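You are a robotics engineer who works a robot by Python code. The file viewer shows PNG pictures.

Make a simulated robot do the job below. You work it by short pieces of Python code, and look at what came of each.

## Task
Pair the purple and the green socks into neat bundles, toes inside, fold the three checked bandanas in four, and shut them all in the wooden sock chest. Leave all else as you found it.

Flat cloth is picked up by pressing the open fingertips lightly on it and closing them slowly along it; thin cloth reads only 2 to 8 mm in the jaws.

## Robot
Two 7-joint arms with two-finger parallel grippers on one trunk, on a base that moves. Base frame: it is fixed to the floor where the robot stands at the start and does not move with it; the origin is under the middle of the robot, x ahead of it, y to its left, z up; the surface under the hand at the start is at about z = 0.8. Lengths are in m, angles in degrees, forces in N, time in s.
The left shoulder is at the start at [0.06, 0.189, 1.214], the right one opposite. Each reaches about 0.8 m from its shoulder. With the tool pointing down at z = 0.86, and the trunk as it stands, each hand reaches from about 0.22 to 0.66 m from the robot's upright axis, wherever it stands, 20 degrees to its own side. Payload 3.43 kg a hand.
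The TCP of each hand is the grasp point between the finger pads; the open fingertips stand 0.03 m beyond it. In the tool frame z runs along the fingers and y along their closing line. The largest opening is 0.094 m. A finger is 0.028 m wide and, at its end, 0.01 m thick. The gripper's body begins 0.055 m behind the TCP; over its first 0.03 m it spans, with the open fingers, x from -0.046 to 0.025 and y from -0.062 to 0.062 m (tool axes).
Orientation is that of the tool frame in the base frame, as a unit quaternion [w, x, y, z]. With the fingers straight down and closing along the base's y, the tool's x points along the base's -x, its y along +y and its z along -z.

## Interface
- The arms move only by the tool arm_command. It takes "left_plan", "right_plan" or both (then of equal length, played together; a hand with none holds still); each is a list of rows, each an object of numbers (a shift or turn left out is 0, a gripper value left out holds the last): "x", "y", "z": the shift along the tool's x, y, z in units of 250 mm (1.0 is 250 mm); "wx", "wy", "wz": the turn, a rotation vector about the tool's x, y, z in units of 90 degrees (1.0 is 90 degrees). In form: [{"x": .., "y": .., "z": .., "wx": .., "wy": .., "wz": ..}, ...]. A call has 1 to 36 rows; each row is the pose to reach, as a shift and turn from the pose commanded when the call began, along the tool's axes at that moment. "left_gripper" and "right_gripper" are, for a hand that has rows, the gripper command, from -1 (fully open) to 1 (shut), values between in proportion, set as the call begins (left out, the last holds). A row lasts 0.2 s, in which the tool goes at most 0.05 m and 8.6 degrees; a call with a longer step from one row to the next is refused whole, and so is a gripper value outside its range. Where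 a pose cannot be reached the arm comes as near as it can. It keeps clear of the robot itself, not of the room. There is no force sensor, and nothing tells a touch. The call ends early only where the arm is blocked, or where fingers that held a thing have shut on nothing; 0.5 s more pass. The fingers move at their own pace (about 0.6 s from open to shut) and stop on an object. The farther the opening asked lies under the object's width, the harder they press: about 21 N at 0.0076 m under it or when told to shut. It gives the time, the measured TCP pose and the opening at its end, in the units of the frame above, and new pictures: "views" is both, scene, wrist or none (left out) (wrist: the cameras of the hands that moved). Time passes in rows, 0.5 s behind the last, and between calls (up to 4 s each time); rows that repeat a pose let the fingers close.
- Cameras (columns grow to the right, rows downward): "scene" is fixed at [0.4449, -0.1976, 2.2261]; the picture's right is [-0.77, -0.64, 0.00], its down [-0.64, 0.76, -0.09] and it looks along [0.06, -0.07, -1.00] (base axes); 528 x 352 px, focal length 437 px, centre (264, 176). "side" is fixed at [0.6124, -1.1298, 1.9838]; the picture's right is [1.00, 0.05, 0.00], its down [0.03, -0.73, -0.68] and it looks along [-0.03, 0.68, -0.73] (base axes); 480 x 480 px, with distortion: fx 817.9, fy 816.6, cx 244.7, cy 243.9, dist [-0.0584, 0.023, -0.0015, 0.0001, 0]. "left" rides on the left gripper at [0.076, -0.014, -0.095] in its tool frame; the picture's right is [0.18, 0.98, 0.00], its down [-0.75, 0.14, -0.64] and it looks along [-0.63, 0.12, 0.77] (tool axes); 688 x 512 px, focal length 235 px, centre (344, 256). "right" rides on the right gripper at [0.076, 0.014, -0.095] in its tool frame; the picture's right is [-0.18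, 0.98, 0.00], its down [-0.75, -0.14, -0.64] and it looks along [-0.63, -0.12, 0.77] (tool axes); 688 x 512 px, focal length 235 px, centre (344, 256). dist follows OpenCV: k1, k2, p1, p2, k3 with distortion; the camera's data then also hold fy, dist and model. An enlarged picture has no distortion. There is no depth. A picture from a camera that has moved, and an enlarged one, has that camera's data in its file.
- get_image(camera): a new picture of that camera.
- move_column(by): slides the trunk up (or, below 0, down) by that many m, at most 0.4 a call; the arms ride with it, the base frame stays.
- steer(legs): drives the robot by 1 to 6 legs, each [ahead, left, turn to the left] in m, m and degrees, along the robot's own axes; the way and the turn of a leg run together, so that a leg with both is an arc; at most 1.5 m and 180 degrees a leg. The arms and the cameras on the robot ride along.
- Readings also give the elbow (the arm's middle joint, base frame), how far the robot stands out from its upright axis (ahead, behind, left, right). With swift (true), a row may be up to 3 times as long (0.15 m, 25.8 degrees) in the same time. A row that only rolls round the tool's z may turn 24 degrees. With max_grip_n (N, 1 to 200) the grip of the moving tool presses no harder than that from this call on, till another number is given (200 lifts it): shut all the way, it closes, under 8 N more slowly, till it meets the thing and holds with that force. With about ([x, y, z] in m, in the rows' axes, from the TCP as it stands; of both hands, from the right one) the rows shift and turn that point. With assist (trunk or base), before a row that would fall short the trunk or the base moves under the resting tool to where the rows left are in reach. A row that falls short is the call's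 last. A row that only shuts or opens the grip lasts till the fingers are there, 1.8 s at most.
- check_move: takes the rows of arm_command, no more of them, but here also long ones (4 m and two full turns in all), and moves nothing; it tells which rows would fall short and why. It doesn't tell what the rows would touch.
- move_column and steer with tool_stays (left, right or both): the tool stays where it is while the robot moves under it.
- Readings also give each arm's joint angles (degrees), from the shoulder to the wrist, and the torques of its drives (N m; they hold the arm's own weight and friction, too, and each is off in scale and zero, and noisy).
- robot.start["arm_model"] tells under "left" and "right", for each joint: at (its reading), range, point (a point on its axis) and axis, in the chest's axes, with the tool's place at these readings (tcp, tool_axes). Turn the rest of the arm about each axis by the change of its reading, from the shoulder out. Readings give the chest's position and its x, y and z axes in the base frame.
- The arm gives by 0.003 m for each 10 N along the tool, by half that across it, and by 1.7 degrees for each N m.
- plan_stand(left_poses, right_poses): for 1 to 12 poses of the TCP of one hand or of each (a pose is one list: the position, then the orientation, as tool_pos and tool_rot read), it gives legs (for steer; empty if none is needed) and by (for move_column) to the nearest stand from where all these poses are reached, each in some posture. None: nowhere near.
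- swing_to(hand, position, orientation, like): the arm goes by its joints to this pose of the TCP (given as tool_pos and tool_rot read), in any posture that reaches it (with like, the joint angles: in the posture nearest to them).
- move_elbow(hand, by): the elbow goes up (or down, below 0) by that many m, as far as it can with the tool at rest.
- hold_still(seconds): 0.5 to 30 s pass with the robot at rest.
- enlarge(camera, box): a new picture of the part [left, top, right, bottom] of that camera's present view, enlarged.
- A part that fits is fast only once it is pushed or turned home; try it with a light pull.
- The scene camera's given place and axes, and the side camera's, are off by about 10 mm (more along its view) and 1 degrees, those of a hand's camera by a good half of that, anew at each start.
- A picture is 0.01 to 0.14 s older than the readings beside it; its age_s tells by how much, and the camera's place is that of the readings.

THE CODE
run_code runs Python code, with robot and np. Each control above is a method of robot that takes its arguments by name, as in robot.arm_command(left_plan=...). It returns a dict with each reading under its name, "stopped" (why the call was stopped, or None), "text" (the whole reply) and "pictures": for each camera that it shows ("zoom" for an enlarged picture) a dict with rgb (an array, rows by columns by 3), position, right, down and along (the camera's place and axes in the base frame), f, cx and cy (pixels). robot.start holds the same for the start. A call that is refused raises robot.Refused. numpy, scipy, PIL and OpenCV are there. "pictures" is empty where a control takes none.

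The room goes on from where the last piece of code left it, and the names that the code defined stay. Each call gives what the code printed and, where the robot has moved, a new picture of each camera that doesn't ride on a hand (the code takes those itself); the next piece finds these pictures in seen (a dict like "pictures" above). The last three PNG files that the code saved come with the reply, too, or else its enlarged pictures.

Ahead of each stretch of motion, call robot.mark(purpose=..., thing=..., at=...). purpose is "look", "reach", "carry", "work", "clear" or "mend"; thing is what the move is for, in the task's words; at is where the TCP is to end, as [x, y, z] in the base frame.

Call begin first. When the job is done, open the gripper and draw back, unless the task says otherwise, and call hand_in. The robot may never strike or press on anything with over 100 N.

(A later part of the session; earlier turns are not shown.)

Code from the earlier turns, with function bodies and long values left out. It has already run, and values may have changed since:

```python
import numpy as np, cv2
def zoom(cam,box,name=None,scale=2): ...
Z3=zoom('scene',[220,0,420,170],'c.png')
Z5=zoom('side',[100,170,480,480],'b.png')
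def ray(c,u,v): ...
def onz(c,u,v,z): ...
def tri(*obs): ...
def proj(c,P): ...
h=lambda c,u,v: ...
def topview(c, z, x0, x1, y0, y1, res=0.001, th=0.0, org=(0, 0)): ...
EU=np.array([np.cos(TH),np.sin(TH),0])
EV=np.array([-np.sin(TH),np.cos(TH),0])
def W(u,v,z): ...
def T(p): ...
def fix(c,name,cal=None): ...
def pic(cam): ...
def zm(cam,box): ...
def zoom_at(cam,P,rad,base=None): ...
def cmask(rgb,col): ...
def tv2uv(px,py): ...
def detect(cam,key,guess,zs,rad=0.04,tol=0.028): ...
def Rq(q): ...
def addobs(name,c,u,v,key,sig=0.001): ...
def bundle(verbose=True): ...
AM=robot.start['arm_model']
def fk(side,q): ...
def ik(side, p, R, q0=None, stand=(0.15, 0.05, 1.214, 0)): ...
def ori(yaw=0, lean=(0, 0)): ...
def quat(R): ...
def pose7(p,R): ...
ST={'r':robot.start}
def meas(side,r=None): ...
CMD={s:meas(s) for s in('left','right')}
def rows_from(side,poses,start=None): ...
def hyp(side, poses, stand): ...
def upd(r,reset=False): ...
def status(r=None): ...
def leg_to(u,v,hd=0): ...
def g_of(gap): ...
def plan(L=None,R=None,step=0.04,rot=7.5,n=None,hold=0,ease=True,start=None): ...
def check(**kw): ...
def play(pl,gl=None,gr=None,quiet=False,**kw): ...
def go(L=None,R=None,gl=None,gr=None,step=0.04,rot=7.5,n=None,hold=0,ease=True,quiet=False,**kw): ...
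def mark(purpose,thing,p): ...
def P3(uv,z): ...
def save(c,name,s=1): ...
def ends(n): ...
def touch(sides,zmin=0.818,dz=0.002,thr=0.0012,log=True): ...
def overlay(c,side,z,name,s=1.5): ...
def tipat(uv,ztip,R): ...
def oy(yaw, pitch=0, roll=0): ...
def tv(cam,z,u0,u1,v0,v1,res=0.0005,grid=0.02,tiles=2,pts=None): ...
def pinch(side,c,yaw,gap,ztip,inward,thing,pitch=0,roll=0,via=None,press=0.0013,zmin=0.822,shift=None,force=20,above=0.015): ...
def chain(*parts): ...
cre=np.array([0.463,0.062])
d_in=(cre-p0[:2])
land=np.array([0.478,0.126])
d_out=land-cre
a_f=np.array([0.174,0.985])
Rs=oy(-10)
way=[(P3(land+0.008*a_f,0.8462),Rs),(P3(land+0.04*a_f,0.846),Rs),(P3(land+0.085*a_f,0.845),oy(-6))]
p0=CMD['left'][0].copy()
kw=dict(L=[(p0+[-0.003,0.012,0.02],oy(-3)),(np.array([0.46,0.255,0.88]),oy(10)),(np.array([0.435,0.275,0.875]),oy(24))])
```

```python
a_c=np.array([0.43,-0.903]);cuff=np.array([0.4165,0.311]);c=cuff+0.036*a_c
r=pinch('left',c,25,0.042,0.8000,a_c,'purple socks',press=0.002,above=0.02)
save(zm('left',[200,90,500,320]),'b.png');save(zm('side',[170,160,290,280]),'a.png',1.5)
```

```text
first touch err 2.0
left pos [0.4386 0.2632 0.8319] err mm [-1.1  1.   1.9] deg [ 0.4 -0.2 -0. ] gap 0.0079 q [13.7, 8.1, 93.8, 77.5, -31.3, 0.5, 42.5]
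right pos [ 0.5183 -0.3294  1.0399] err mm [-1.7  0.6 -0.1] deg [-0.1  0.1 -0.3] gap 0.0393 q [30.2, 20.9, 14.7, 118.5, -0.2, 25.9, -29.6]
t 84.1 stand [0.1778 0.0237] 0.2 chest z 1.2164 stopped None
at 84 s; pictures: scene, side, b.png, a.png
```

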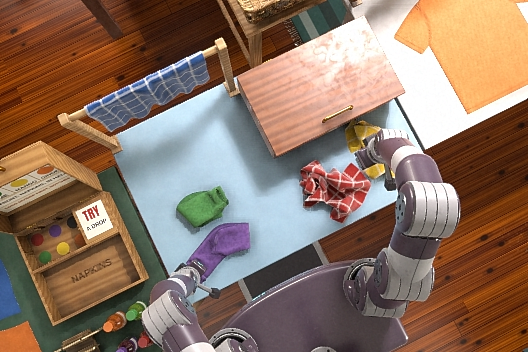

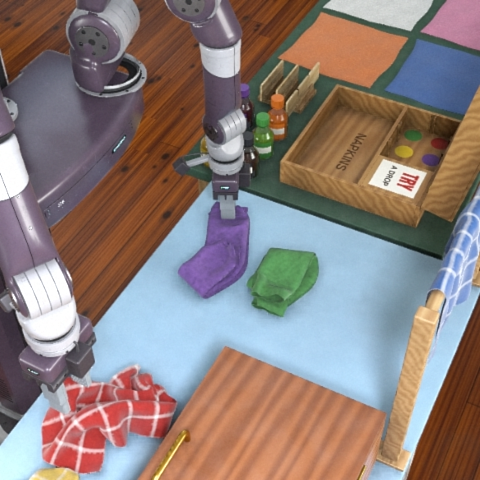

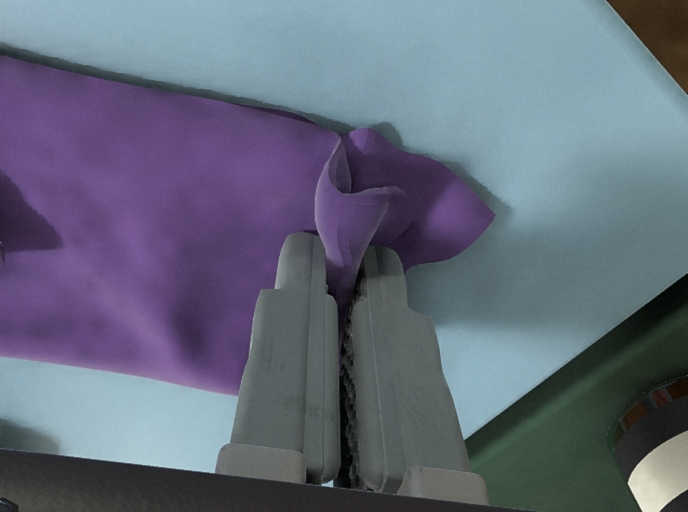

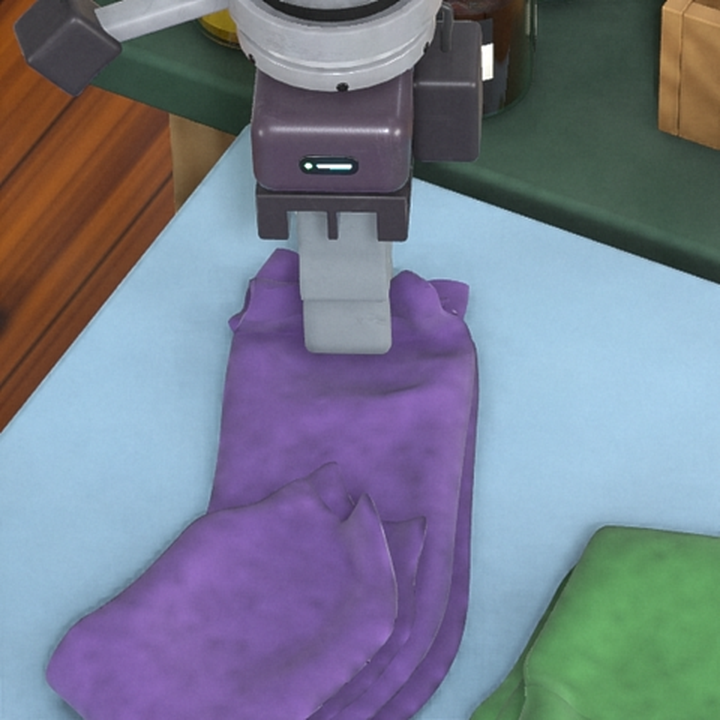

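```python
p0=CMD['left'][0].copy()
cre=np.array([0.472,0.192]);d_in=(cre-p0[:2]);land=np.array([0.479,0.112]);d_out=land-cre
way=[(P3(p0[:2]+d_in*0.12,0.866),oy(24)),(P3(p0[:2]+d_in*0.5,0.898),oy(20)),(P3(cre,0.911),oy(14)),(P3(cre+d_out*0.42,0.904),oy(9)),(P3(cre+d_out*0.8,0.882),oy(3)),(P3(land,0.856),oy(0))]
if 'every row' in check(L=way,step=0.02):
    mark('work','purple socks',P3(land,0.856))
    r=go(L=way,step=0.02)
    save(zm('left',[150,50,600,380]),'b.png');save(zm('side',[140,190,290,340]),'a.png',2)
```

```text
13 rows: every row is in reach
left pos [0.4783 0.1118 0.8556] err mm [-0.7 -0.2 -0.4] deg [0.2 0.  0.3] gap 0.0077 q [-22.8, 24.4, 63.8, 91.4, -22.9, 0.5, 45.8]
right pos [ 0.5188 -0.3299  1.0396] err mm [-1.2  0.1 -0.4] deg [-0.   0.1 -0.3] gap 0.0393 q [30.2, 20.9, 14.7, 118.6, -0.2, 25.8, -29.7]
t 87.2 stand [0.1778 0.0237] 0.2 chest z 1.2165 stopped None
at 88 s; pictures: scene, side, b.png, a.png
```

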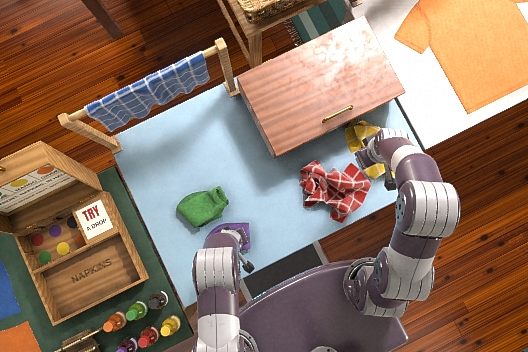

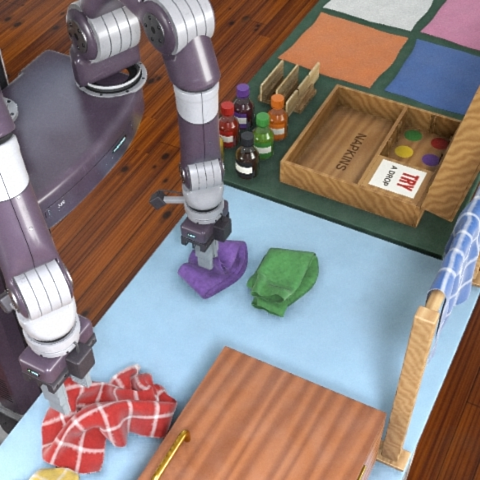

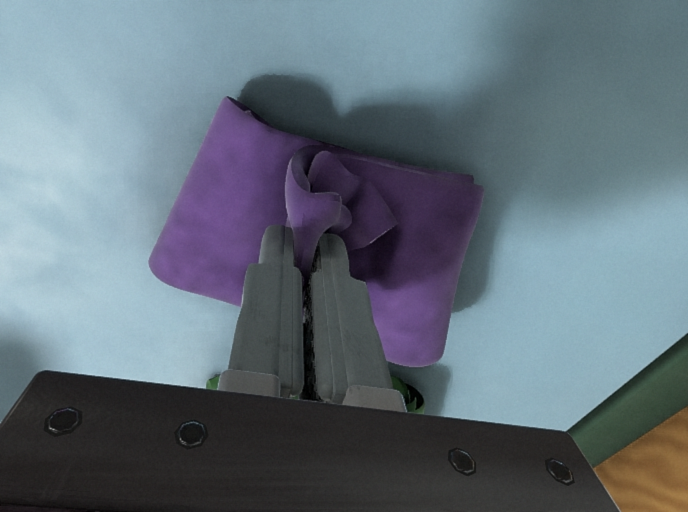

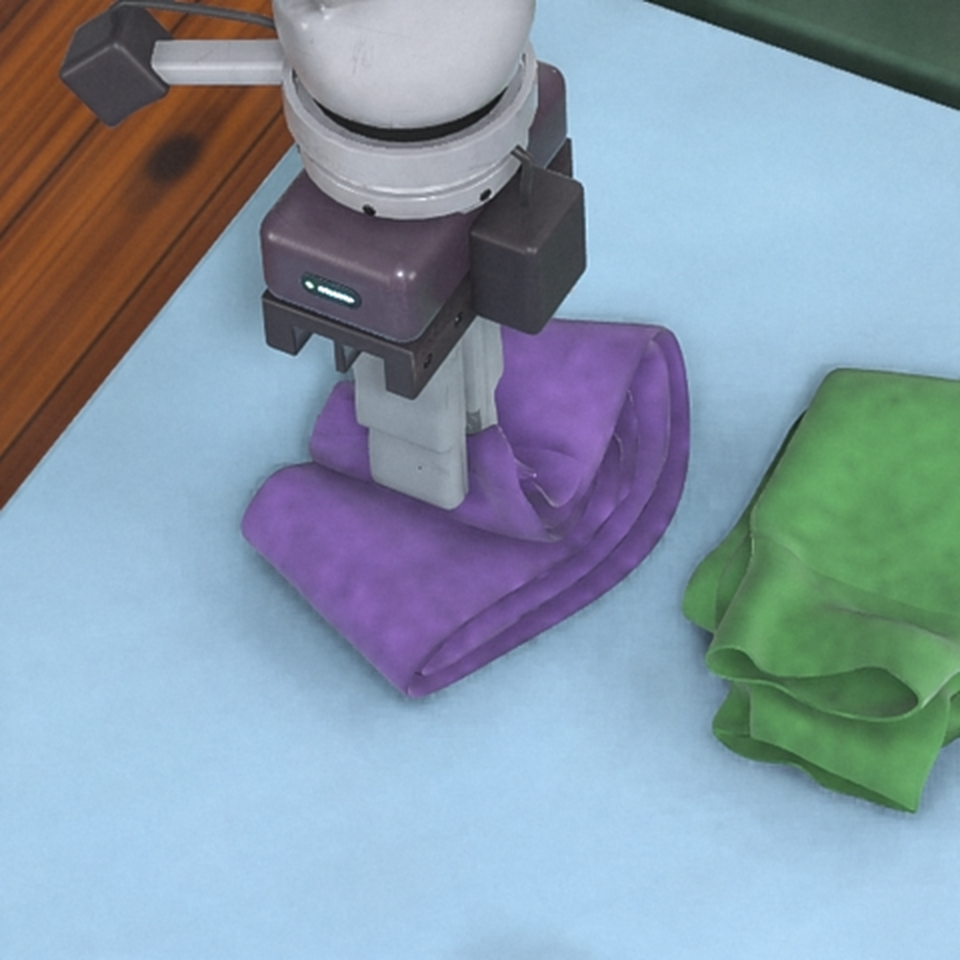

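```python
land=np.array([0.485,0.107]);Rs=oy(0);a_f=np.array([-0.08,-0.997])
r=go(L=[(P3(land,0.857),Rs)],n=2,quiet=True)
r=go(L=[(P3(land+0.001*a_f,0.859),Rs)],n=1,gl=0.056,quiet=True)
save(zm('left',[200,80,550,340]),'c.png')
way=[(P3(land+0.006*a_f,0.8565),Rs),(P3(land+0.045*a_f,0.8555),oy(-2)),(P3(land+0.095*a_f,0.852),oy(-5))]
r=go(L=way,step=0.016)
save(zm('left',[290,50,688,350]),'b.png');save(zm('side',[140,200,290,350]),'a.png',2)
```

```text
left pos [0.4766 0.013  0.8514] err mm [-0.8  0.7 -0.6] deg [ 0.2 -0.2  0.2] gap 0.0566 q [-39.9, 43.6, 35.8, 99.5, -15.0, 0.9, 50.0]
right pos [ 0.5188 -0.3299  1.0396] err mm [-1.2  0.1 -0.4] deg [-0.   0.1 -0.3] gap 0.0393 q [30.2, 20.8, 14.7, 118.6, -0.2, 25.8, -29.6]
t 96.0 stand [0.1778 0.0237] 0.2 chest z 1.2165 stopped None
at 96 s; pictures: scene, side, c.png, b.png, a.png
```

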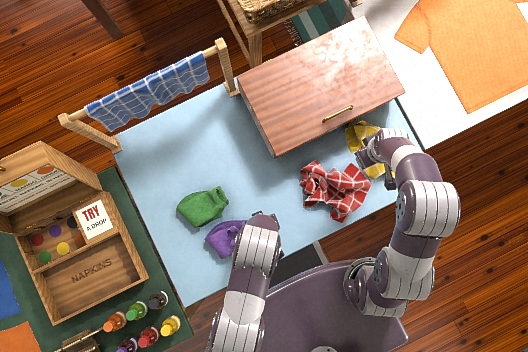

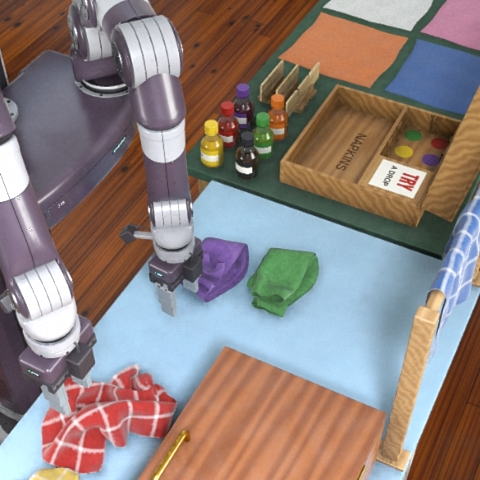

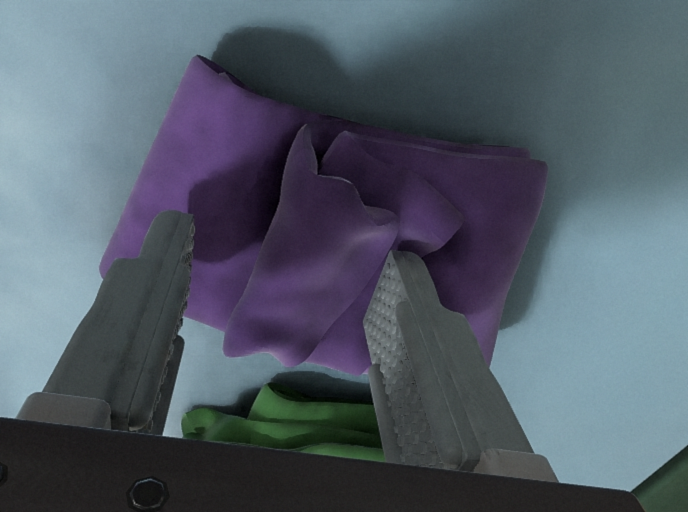

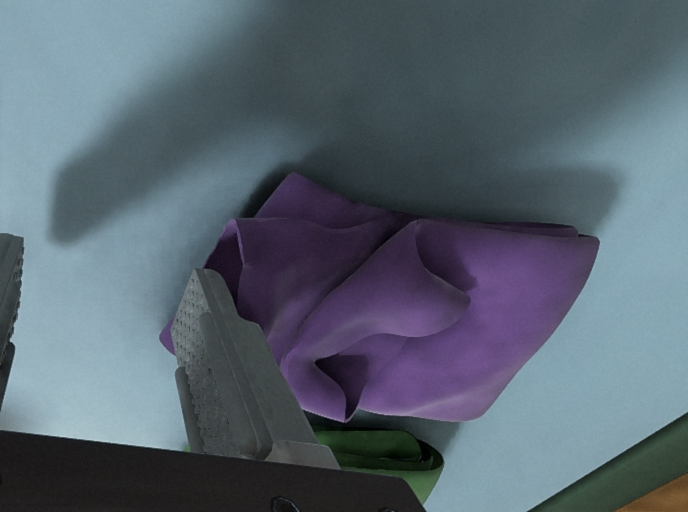

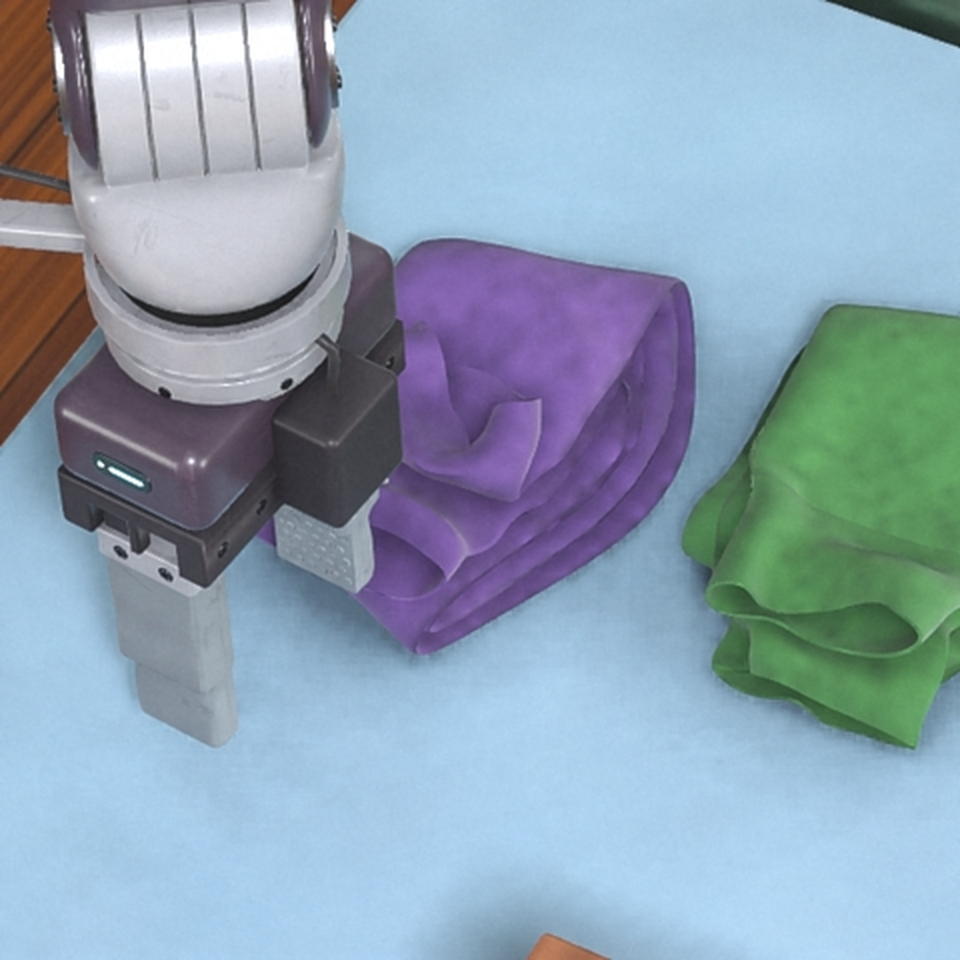

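```python
save(tv('left',0.823,0.40,0.58,0.0,0.22,0.00025),'a.png')
c=zm('left',[290,50,688,350]);s_=zm('side',[140,200,290,350])
print(T(tri((c,347,421),h(s_,518,497))[0]),T(tri((c,478,418),h(s_,675,280))[0]),T(tri((c,470,298),h(s_,425,325))[0]))
```

```text
[0.5174 0.1015 0.8344] [0.5228 0.1837 0.8299] [0.4643 0.1343 0.8304]
at 96 s; pictures: a.png
```

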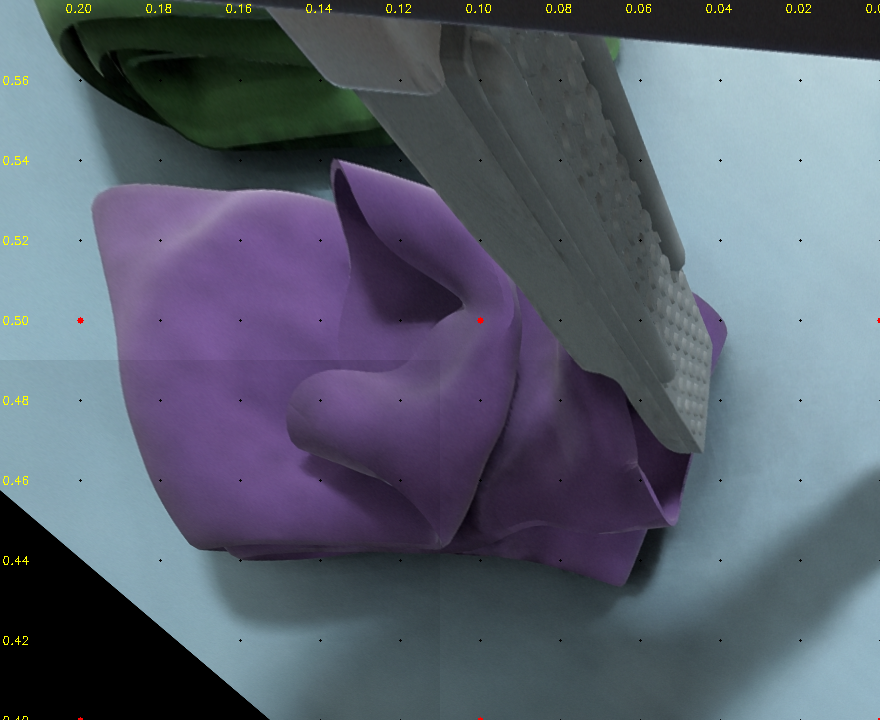

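```python
p0=CMD['left'][0].copy();Rs=oy(-2);a_f=np.array([0,-1.])
c0=np.array([0.479,0.152])+0.028*a_f
mark('work','purple socks',P3(c0+0.112*a_f,0.853))
way=[(p0+[0,0.004,0.035],Rs),(P3(c0+0.008*a_f,0.89),Rs),(P3(c0,0.859),Rs),(P3(c0+0.025*a_f,0.856),Rs),(P3(c0+0.07*a_f,0.8555),Rs),(P3(c0+0.112*a_f,0.853),Rs)]
r=play(chain(dict(L=way[:3],step=0.03),dict(L=way[3:],step=0.018)))
save(zm('left',[290,50,688,350]),'b.png');save(zm('side',[140,200,290,350]),'a.png',2)
```

```text
left pos [0.4786 0.0115 0.8525] err mm [-0.4 -0.5 -0.5] deg [ 0.2 -0.2  0.1] gap 0.0566 q [-39.8, 44.6, 34.2, 100.1, -14.9, 1.0, 52.7]
right pos [ 0.519  -0.33    1.0396] err mm [-1.   0.  -0.4] deg [-0.   0.1 -0.3] gap 0.0393 q [30.2, 19.4, 17.6, 117.0, -0.3, 26.0, -29.6]
t 99.6 stand [0.1778 0.0237] 0.2 chest z 1.2176 stopped None
at 100 s; pictures: scene, side, b.png, a.png
```

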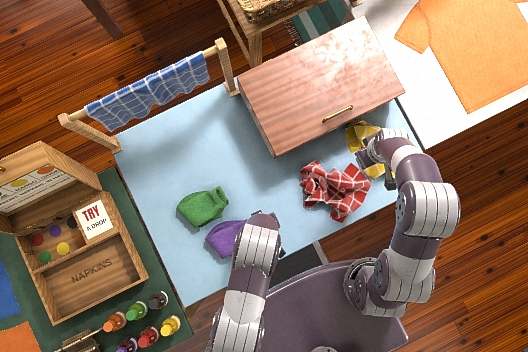

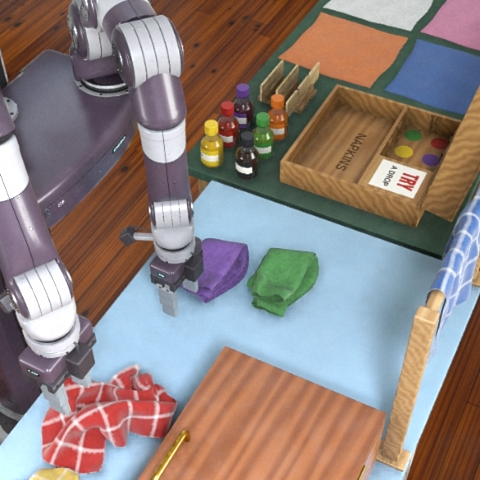

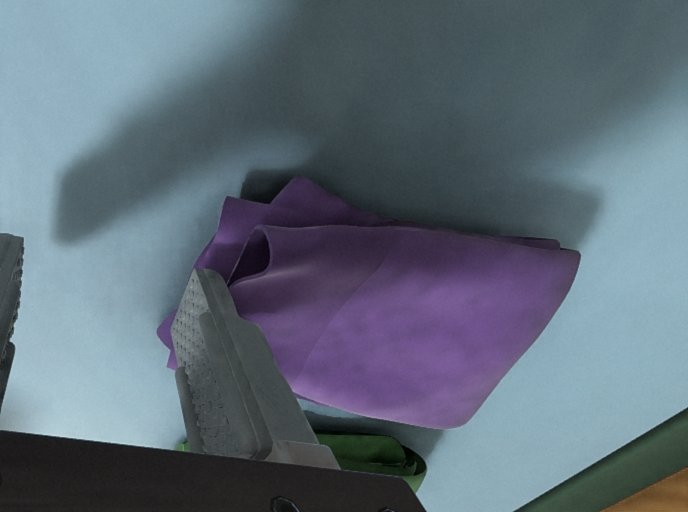

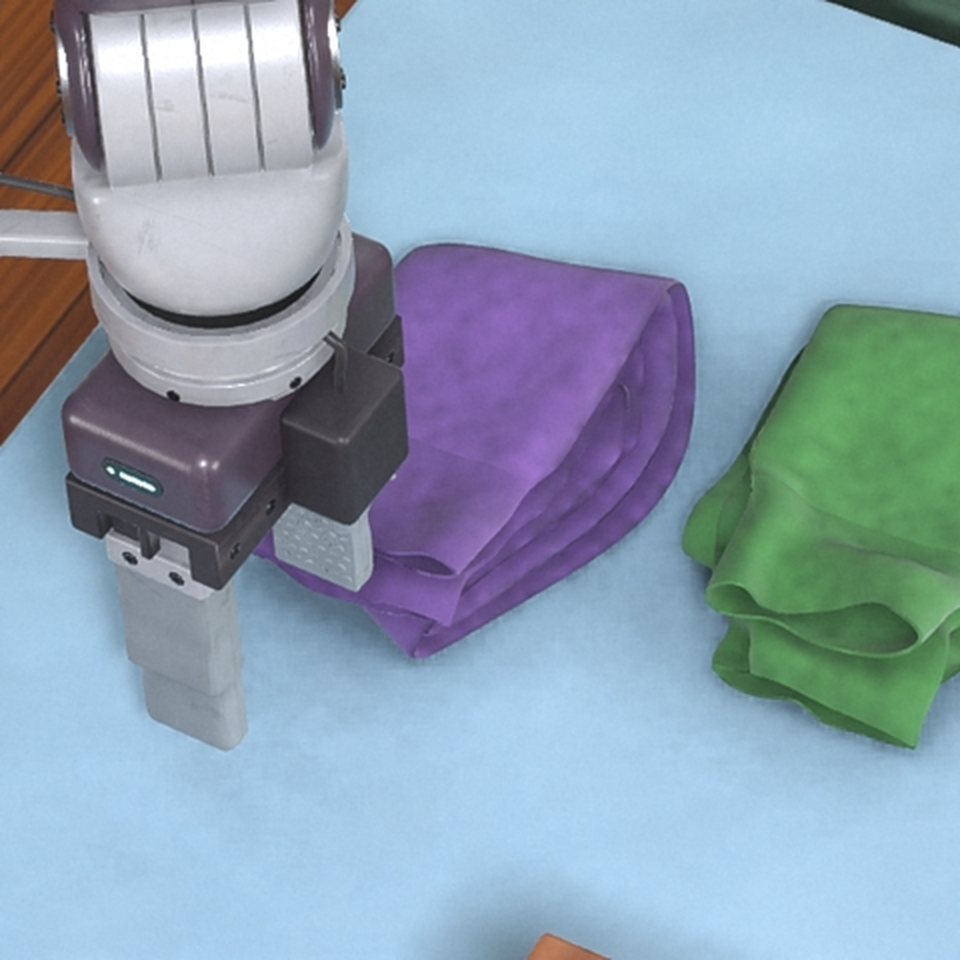

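```python
a=zm('right',[150,150,560,400]);save(a,'a.png',2)
b=zm('side',[120,400,240,480]);save(b,'b.png',1.6)
c=zm('side',[320,390,440,480]);save(c,'c.png',1.6)
```

```text
at 100 s; pictures: a.png, b.png, c.png
```

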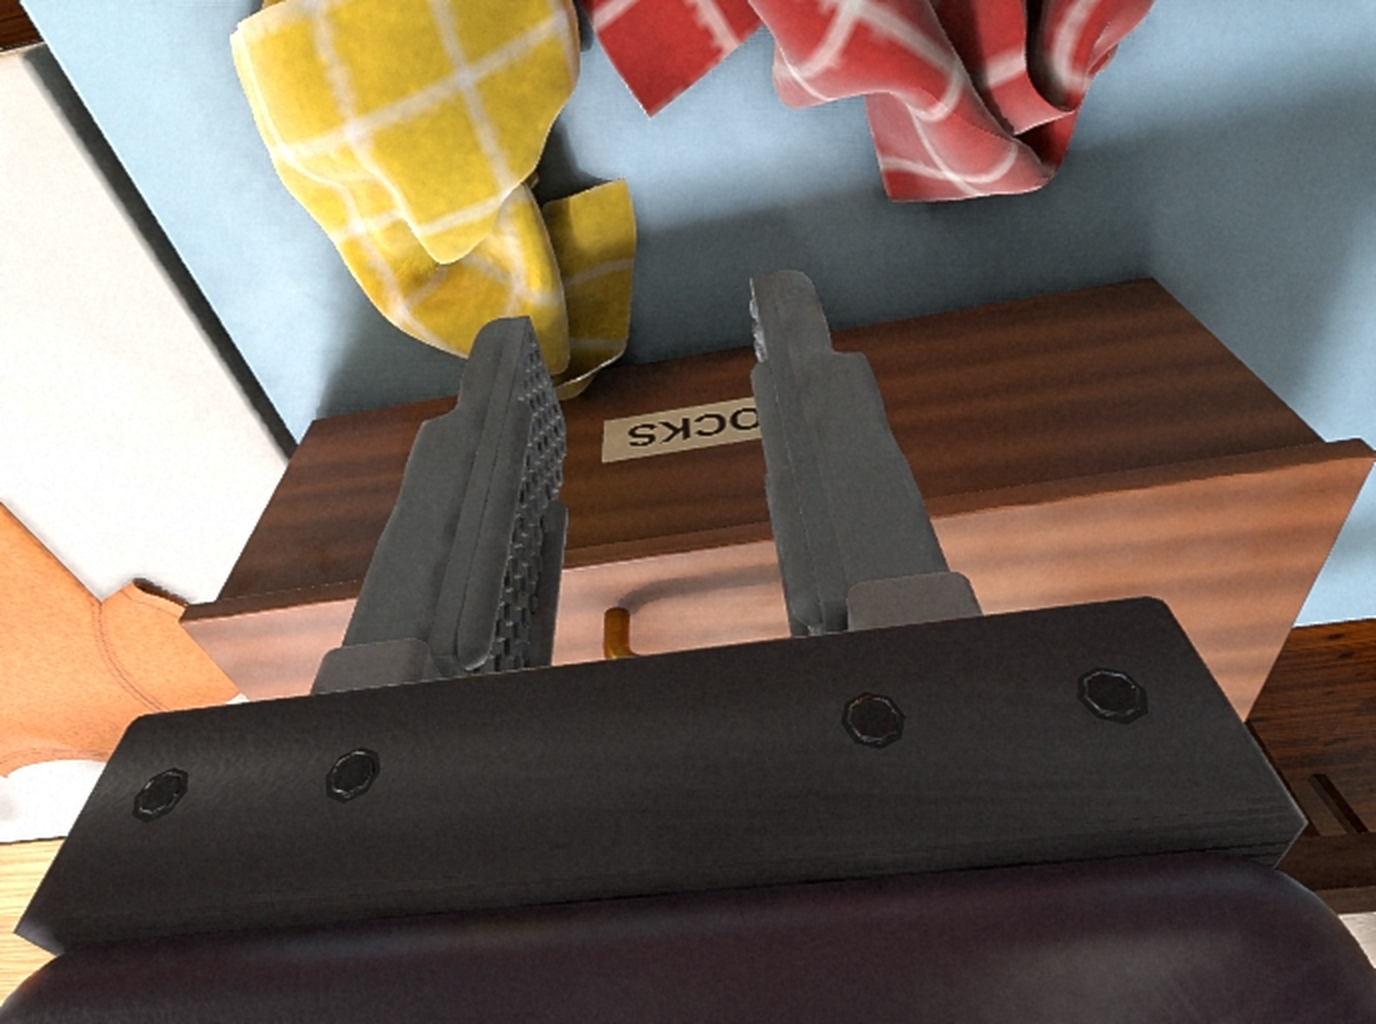

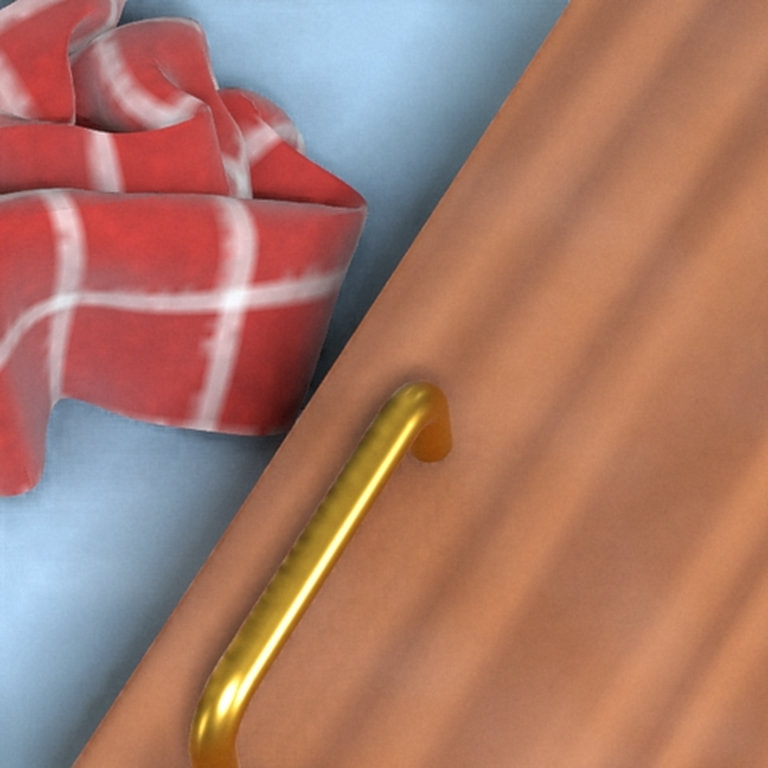

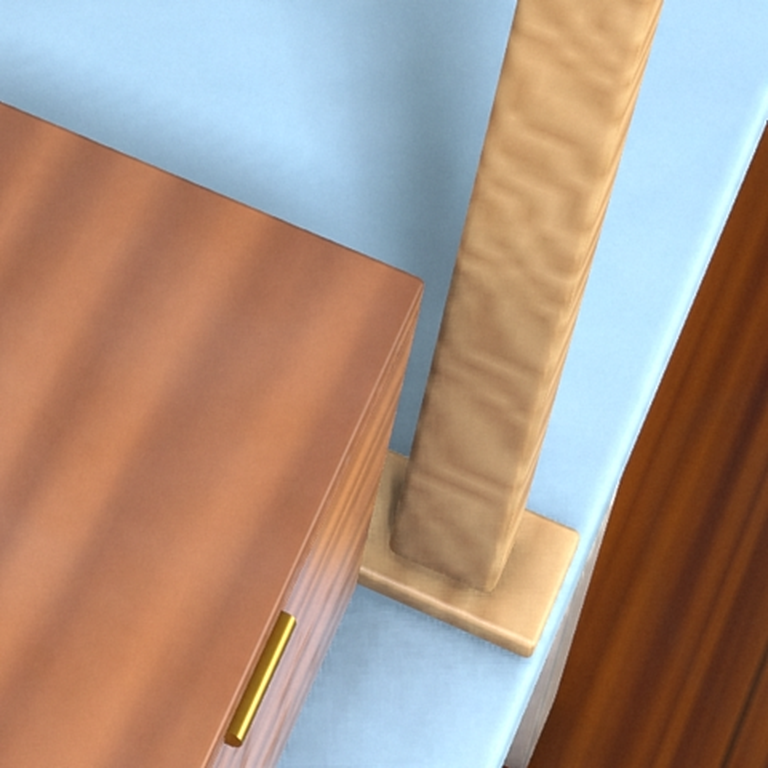

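```python
def onu(c,x,y,u):
    o,d=ray(c,x,y);return T(o+d*(u-o@EU)/(d@EU))
def onv(c,x,y,v):
    o,d=ray(c,x,y);return T(o+d*(v-o@EV)/(d@EV))
Z3c=fix(Z3,'scene');Z5c=fix(Z5,'side')
print('body bottom L',T(onz(*h(a,1153,278),0.7975)),'R',T(onz(*h(a,314,421),0.7975)))
p,e=tri(h(a,1378,458),h(Z3c,346,646),h(Z5c,315,597));print('lid FL top',T(p),e);uf=T(p)[0]
p,e=tri(h(a,180,620),h(Z3c,883,382));print('lid FR top',T(p),e)
print('lid FL bottom',onu(*h(a,1361,439),uf),onu(*h(a,1378,458),uf),'FR',onu(*h(a,189,605),uf),onu(*h(a,180,620),uf))
print('body top L',onu(*h(a,1326,443),T(onz(*h(a,1153,278),0.7975))[0]))
hs=lambda c,u,v,s:(c,(u+0.5)/s-0.5,(v+0.5)/s-0.5)
print('BL',T(tri(hs(c,421,283,1.6),h(Z3c,184,316))[0]))
print('hinge',T(tri(hs(c,290,616,1.6),h(Z3c,291,263))[0]),T(tri(hs(c,232,740,1.6),h(Z3c,330,246))[0]))
print('handle foot R',T(onz(*h(a,617,612),0.942)),'foot L',T(onz(*hs(b,432,450,1.6),0.942)))
print('bar',T(tri(hs(b,415,405,1.6),h(Z3c,549,494))[0]),T(tri(hs(b,222,715,1.6),h(Z3c,652,444))[0]))
print('basket/stand',T(onz(*h(Z3c,232,155),0.8)),T(onz(*h(Z3c,245,100),0.8)))
```

```text
body bottom L [ 0.658  -0.1172  0.7975] R [ 0.6586 -0.5472  0.7975]
lid FL top [ 0.6446 -0.1181  0.9435] [0.0012148510526103985, 0.001382540155431009, 0.0009066364737497666]
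lid FR top [ 0.6448 -0.5464  0.9427] [0.0010589859155480728, 0.001058985915548346]
lid FL bottom [ 0.6446 -0.1187  0.9353] [ 0.6446 -0.1197  0.9448] FR [ 0.6446 -0.5446  0.9358] [ 0.6446 -0.5448  0.9432]
body top L [ 0.658  -0.1169  0.9217]
BL [ 0.9104 -0.1195  0.9441]
hinge [ 0.9137 -0.207   0.9375] [ 0.9132 -0.2385  0.9351]
handle foot R [ 0.675  -0.3771  0.942 ] foot L [ 0.6744 -0.287   0.942 ]
bar [ 0.674  -0.29    0.9661] [ 0.6741 -0.3713  0.9649]
basket/stand [ 1.0615 -0.227   0.8   ] [ 1.0984 -0.2569  0.8   ]
at 100 s; pictures: none, as the robot has not moved
```

```python
status()
HG=np.array([0.9135,0.936]);LL=0.269;LT=0.0085
def lidpt(th,r,t=0):
    a=np.radians(th);return HG+r*np.array([-np.cos(a),np.sin(a)])+t*np.array([np.sin(a),np.cos(a)])
def lidR(p,yaw=-90): return ori(yaw,(p,0))
def lidpose(th,p,inset,gap,v=-0.215,off=0.0,yaw=-90):
    # near fingertip's inner edge at 'inset' from the lid's edge on its underside (off: clearance below it)
    R=lidR(p,yaw);a=np.radians(p);zf=np.array([np.sin(a),-np.cos(a)]);up=np.array([np.cos(a),np.sin(a)])
    tip=lidpt(th,LL-inset,-0.001-off)
    c=tip+up*gap/2-zf*0.03
    return np.array([c[0],v,c[1]]),R
for stand in [(0.178,0.024,1.217,0),(0.178,0.024,1.32,0),(0.178,0.024,1.40,0),(0.23,0.0,1.217,0),(0.23,0.0,1.30,0),(0.27,-0.05,1.30,0)]:
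    out=[];q=None
    for th,p,ins in [(0,80,0.009),(20,72,0.03),(45,62,0.04),(70,55,0.045),(90,50,0.05),(100,50,0.05),(100,58,0.05),(110,50,0.05)]:
        P,R=lidpose(th,p,ins,0.055);q,e=ik('right',P,R,q,stand);out.append(round(float(e),3))
    print(stand,out,q.round(0))
```

```text
left pos [0.4786 0.0115 0.8525] err mm [-0.4 -0.5 -0.5] deg [ 0.2 -0.2  0.1] gap 0.0566 q [-39.8, 44.6, 34.2, 100.1, -14.9, 1.0, 52.7]
right pos [ 0.519  -0.33    1.0396] err mm [-1.   0.  -0.4] deg [-0.   0.1 -0.3] gap 0.0393 q [30.2, 19.4, 17.6, 117.0, -0.3, 26.0, -29.6]
t 99.6 stand [0.1778 0.0237] 0.2 chest z 1.2176 stopped None
(0.178, 0.024, 1.217, 0) [0.0, 0.0, 0.0, 0.0, 0.027, 0.039, 0.012, 0.051] [  4.  64. -12.  66. -83.  -2. 171.]
(0.178, 0.024, 1.32, 0) [0.0, 0.0, 0.0, 0.0, 0.003, 0.017, 0.0, 0.0] [  5.  88. -17.  32.   8.  27.  79.]
(0.178, 0.024, 1.4, 0) [0.0, 0.0, 0.0, 0.0, 0.0, 0.006, 0.0, 0.003] [  5.  99. -12.  20.   9.  24.  79.]
(0.23, 0.0, 1.217, 0) [0.0, 0.0, 0.0, 0.0, 0.0, 0.0, 0.0, 0.0] [ 3. 42. 30. 33.  5. 25. 83.]
(0.23, 0.0, 1.3, 0) [0.0, 0.0, 0.0, 0.0, 0.0, 0.0, 0.0, 0.0] [  3.  66. -12.  70.  18.   7.  70.]
(0.27, -0.05, 1.3, 0) [0.0, 0.0, 0.0, 0.0, 0.0, 0.0, 0.0, 0.0] [-3. 55. -6. 83. 47. -3. 45.]
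at 100 s; pictures: none, as the robot has not moved
```

```python
def check_dz(dz,**kw):
    # as check, but as if the trunk stood dz higher (the hands having ridden along)
    CM={s:(CMD[s][0]+[0,0,dz],CMD[s][1]) for s in CMD}
    pl=plan(start=CM,**kw);N=len(next(iter(pl.values())))
    idx=np.unique(np.linspace(0,N-1,min(N,36)).round().astype(int))
    t=robot.check_move(**{s+'_plan':rows_from(s,[pl[s][i] for i in idx],CM[s]) for s in pl})['text'];print(dz,N,'rows:',t);return t
GAP=0.075
for yaw in (-90,90):
    P0,R0l=lidpose(0,78,0.009,GAP,off=0.006,yaw=yaw)
    pre=(P0-0.05*R0l[:,2],R0l)
    arc=[lidpose(th,p,ins,GAP,yaw=yaw) for th,p,ins in [(6,76,0.009),(20,72,0.025),(45,64,0.045),(70,58,0.06),(88,55,0.066),(100,55,0.066),(108,54,0.066)]]
    print(yaw,pre[0],arc[-1][0])
    for dz in (0.08,0.12,0.16):
        check_dz(dz,R=[pre,(P0,R0l)]+arc)
```

```text
-90 [ 0.583  -0.215   0.9823] [ 0.9731 -0.215   1.1773]
0.08 32 rows: right hand would fall short: row 13, 14, 15, 16, 17, 18, 19, 20, 21, 22, 23, 24 (row 13: joint 3, 6 at its end (1 is at the shoulder); short by 0.01 m and 7.0 degrees; another posture of the arm reaches the last pose; with assist the robot looks for a place from which the rows are in reach)
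0.12 32 rows: right hand would fall short: row 12, 13, 14, 15, 16, 17, 18, 19, 20, 21, 22, 23, 24, 25, 31 (row 12: joint 3, 6 at its end (1 is at the shoulder); short by 0.004 m and 2.0 degrees; another posture of the arm reaches the last pose; with assist the robot looks for a place from which the rows are in reach)
0.16 32 rows: right hand would fall short: row 12, 13, 14, 15, 16, 17, 18, 19, 20, 21, 22, 23, 24, 25, 31 (row 12: joint 3, 6 at its end (1 is at the shoulder); short by 0.007 m and 4.0 degrees; another posture of the arm reaches the last pose; with assist the robot looks for a place from which the rows are in reach)
90 [ 0.583  -0.215   0.9823] [ 0.9731 -0.215   1.1773]
0.08 32 rows: right hand would fall short: row 6, 12, 13, 14, 15, 16, 17, 18, 19, 20, 21, 22, 23, 24, 25, 26, 27, 28 (row 6: joint 2 at its end (1 is at the shoulder); short by 0.011 m and 6.0 degrees; another posture of the arm reaches the last pose; with assist the robot looks for a place from which the rows are in reach)
0.12 32 rows: right hand would fall short: row 5, 11, 12, 13, 14, 15, 16, 17, 18, 19, 20, 21, 22, 23, 24, 25, 26, 27, 28, 29 (row 5: joint 2 at its end (1 is at the shoulder); short by 0.004 m and 2.0 degrees; another posture of the arm reaches the last pose; with assist the robot looks for a place from which the rows are in reach)
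0.16 32 rows: right hand would fall short: row 5, 11, 12, 13, 14, 15, 16, 17, 18, 19, 20, 21, 22, 23, 24, 25, 26, 27, 28, 29, 30 (row 5: joint 2 at its end (1 is at the shoulder); short by 0.006 m and 2.0 degrees; another posture of the arm reaches the last pose; with assist the robot looks for a place from which the rows are in reach)
at 100 s; pictures: scene, side
```

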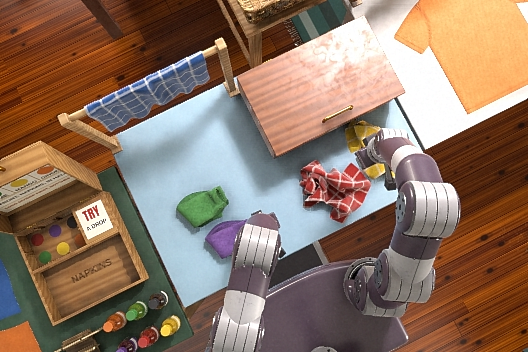

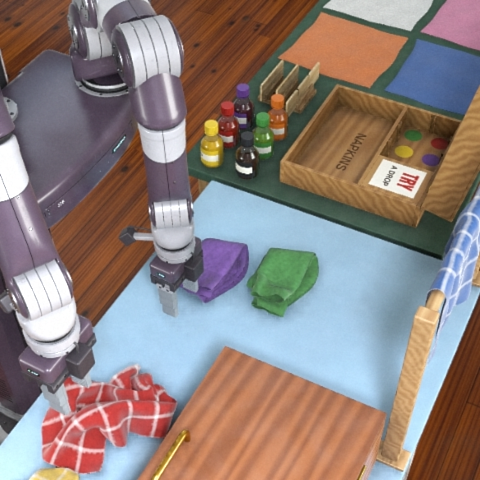

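```python
def shoulder(side):
    r=ST['r'];A=np.array(r['chest axes']).T;p=np.array(r['chest position'])+A@np.array(AM[side]['point'][1]);return T(p)
print(shoulder('left'),shoulder('right'))
def rad(side,P,lean,yaw):
    d=np.array(P[:2])-shoulder(side)[:2];d/=np.linalg.norm(d)
    return ori(yaw,tuple(lean*d))
def radpath(side,pts,n=4):
    # pts: (P,lean,yaw); densified so that the lean stays in the arm's plane
    out=[]
    for a,b in zip(pts[:-1],pts[1:]):
        for t in np.arange(1,n+1)/n:
            P=np.array(a[0])*(1-t)+np.array(b[0])*t
            out.append((P,rad(side,P,a[1]*(1-t)+b[1]*t,a[2]*(1-t)+b[2]*t)))
    return out
VL=float(shoulder('right')[1])
for yaw in (-90,90):
    P0,R0l=lidpose(0,78,0.009,GAP,off=0.006,yaw=yaw,v=VL)
    pre=P0-0.05*R0l[:,2]
    arc=[lidpose(th,p,ins,GAP,yaw=yaw,v=VL) for th,p,ins in [(6,76,0.009),(20,72,0.025),(45,64,0.045),(70,58,0.06),(88,55,0.066),(100,55,0.066),(108,54,0.066)]]
    for dz in (0.06,0.10,0.14):
        app=radpath('right',[(CMD['right'][0]+[0,0,dz],0,0),(pre,78,yaw)],8)
        check_dz(dz,R=app+[(P0,R0l)]+arc)
```

```text
[0.2353 0.2124 1.2182] [ 0.2358 -0.1653  1.2179]
0.06 34 rows: right hand would fall short: row 7, 8, 9, 10, 11, 12, 13, 14, 15, 16, 17, 18, 19, 20, 21, 22, 23, 24, 25, 26, 27, 28, 33, 34 (row 7: joint 2 at its end (1 is at the shoulder); short by 0.012 m and 7.0 degrees; another posture of the arm reaches the last pose; with assist the robot looks for a place from which the rows are in reach)
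0.1 34 rows: every row is in reach
0.14 34 rows: every row is in reach
0.06 32 rows: every row is in reach
0.1 32 rows: every row is in reach
0.14 32 rows: every row is in reach
at 100 s; pictures: scene, side
```

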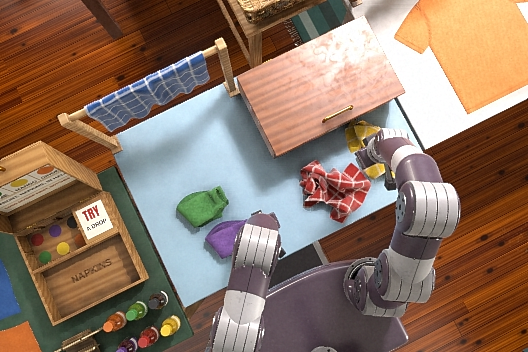

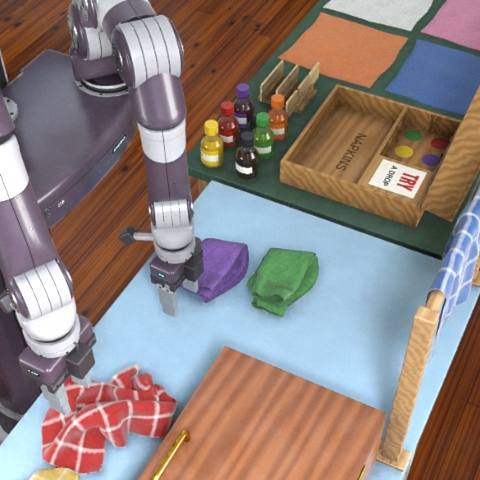

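```python
yaw=90
P0,R0l=lidpose(0,78,0.009,GAP,off=0.006,yaw=yaw,v=VL);pre=P0-0.035*R0l[:,2]
arc=[lidpose(th,p,ins,GAP,yaw=yaw,v=VL) for th,p,ins in [(6,76,0.009),(20,72,0.025),(45,64,0.045),(70,58,0.06),(88,56,0.066),(100,56,0.066),(108,56,0.066)]]
for dz in (0.0,0.05,0.07):
    app=radpath('right',[(CMD['right'][0]+[0,0,dz],0,0),(pre,78,yaw)],8)
    if 'every row' in check_dz(dz,R=app+[(P0,R0l)]+arc): break
print(dz)
if dz>0:
    mark('reach','sock chest lid',CMD['right'][0]+[0,0,dz])
    r=robot.move_column(by=dz);upd(r,True);status()
app=radpath('right',[(CMD['right'][0],0,0),(pre,78,yaw)],8)
pL=CMD['left'][0]
lw=radpath('left',[(pL,0,-2),(pL+[0.0,0.01,0.06],0,-2),(np.array([0.55,0.25,1.02]),0,0)],4)
if 'every row' in check(L=lw,R=app):
    mark('reach','sock chest lid',pre)
    r=go(L=lw,R=app,gr=GAP)
    save(pic('right'),'a.png',1.5);save(zm('side',[100,200,340,440]),'b.png',2)
```

```text
0.0 32 rows: every row is in reach
0.0
18 rows: every row is in reach
left pos [0.5496 0.2508 1.02  ] err mm [-0.4  0.8  0. ] deg [ 0.1  0.  -0.1] gap 0.0566 q [6.8, 37.7, -13.0, 136.6, -0.4, 18.5, -6.5]
right pos [ 0.5966 -0.1641  0.979 ] err mm [-1.1  1.2 -0.2] deg [0.  0.3 0. ] gap 0.0753 q [-0.1, 27.4, 75.0, 98.0, 0.2, -98.2, -89.9]
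t 104.6 stand [0.1778 0.0237] 0.2 chest z 1.2154 stopped None
at 105 s; pictures: scene, side, a.png, b.png
```

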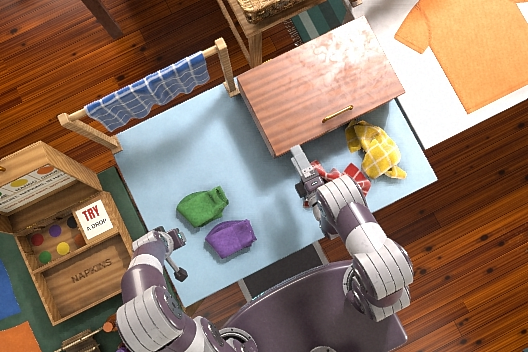

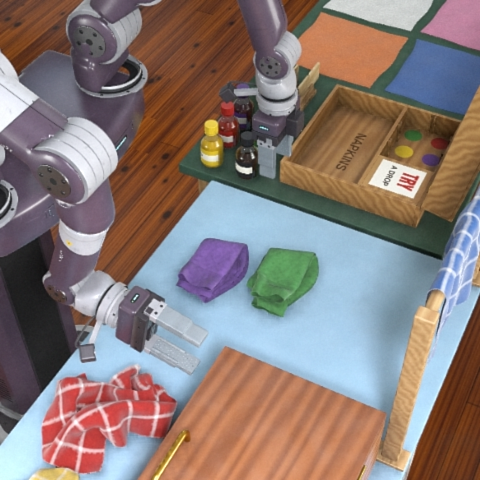

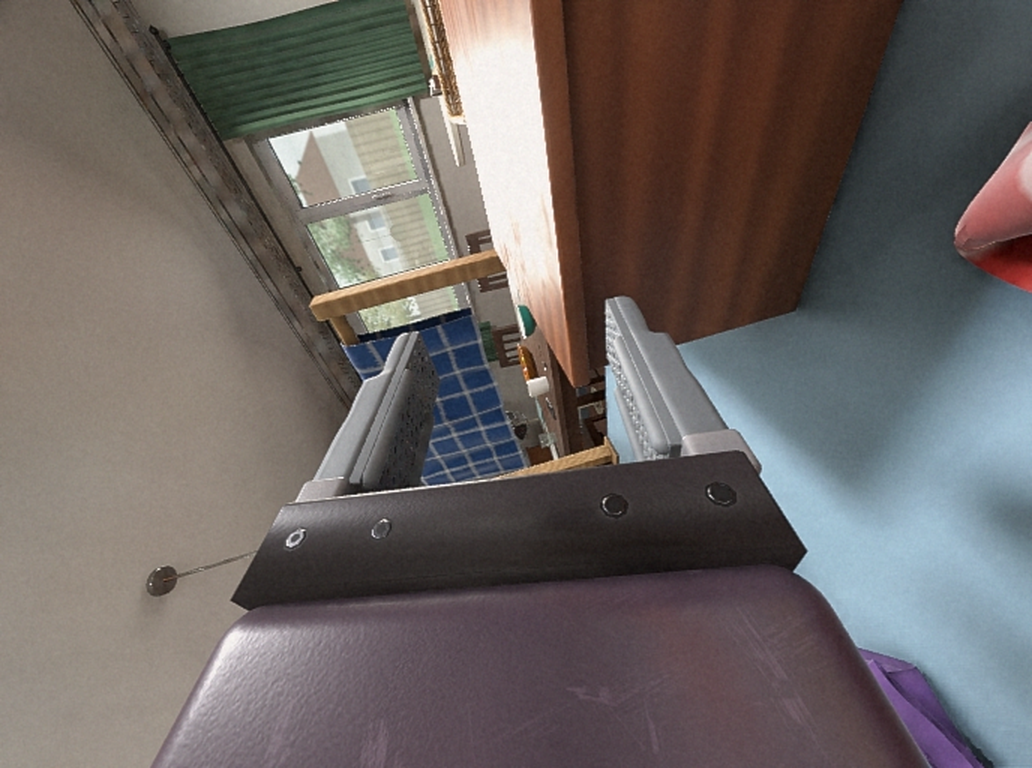

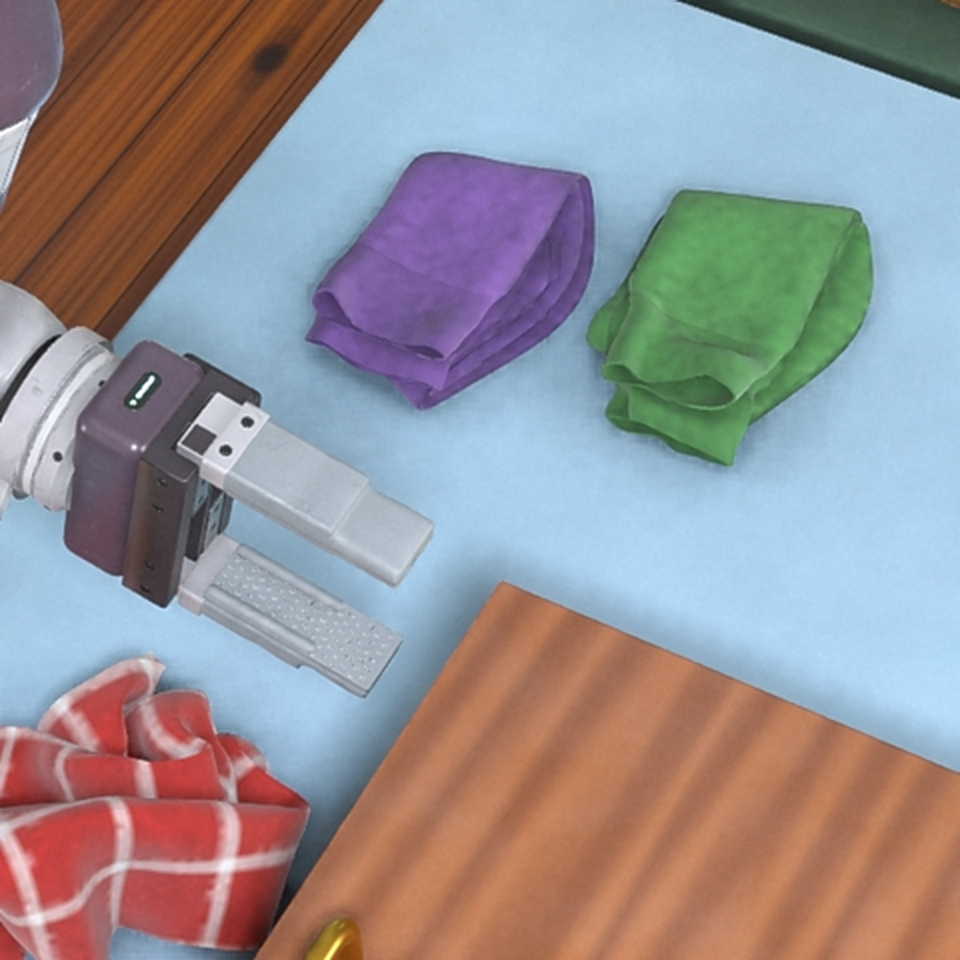

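```python
def draw(c,pts,name,s=1.5,col=(255,0,0)):
    im=cv2.resize(c['rgb'],None,fx=s,fy=s,interpolation=cv2.INTER_CUBIC)
    for P in pts:
        q=(proj(c,W(*P))+0.5)*s-0.5
        if np.all(np.abs(q)<1e4): cv2.circle(im,(int(q[0]),int(q[1])),3,col,-1)
    save(im,name)
def tips(side):
    p,R=meas(side);g=ST['r'][side+'_finger_gap']
    return [p+R@[x,y,0.03] for x in(-0.014,0.014) for y in(-g/2,g/2)]
c=zm('right',[250,120,500,307])
draw(c,[(0.6446,v,z) for v in(-0.118,-0.15,-0.18,-0.21) for z in(0.935,0.9435)]+[(0.658,-0.117,z) for z in(0.92,0.89,0.86)]+tips('right'),'a.png')
draw(zm('side',[150,300,260,410]),[(0.6446,v,0.9435) for v in(-0.118,-0.15,-0.18,-0.21)]+tips('right'),'b.png',2)
```

```text
at 105 s; pictures: a.png, b.png
```

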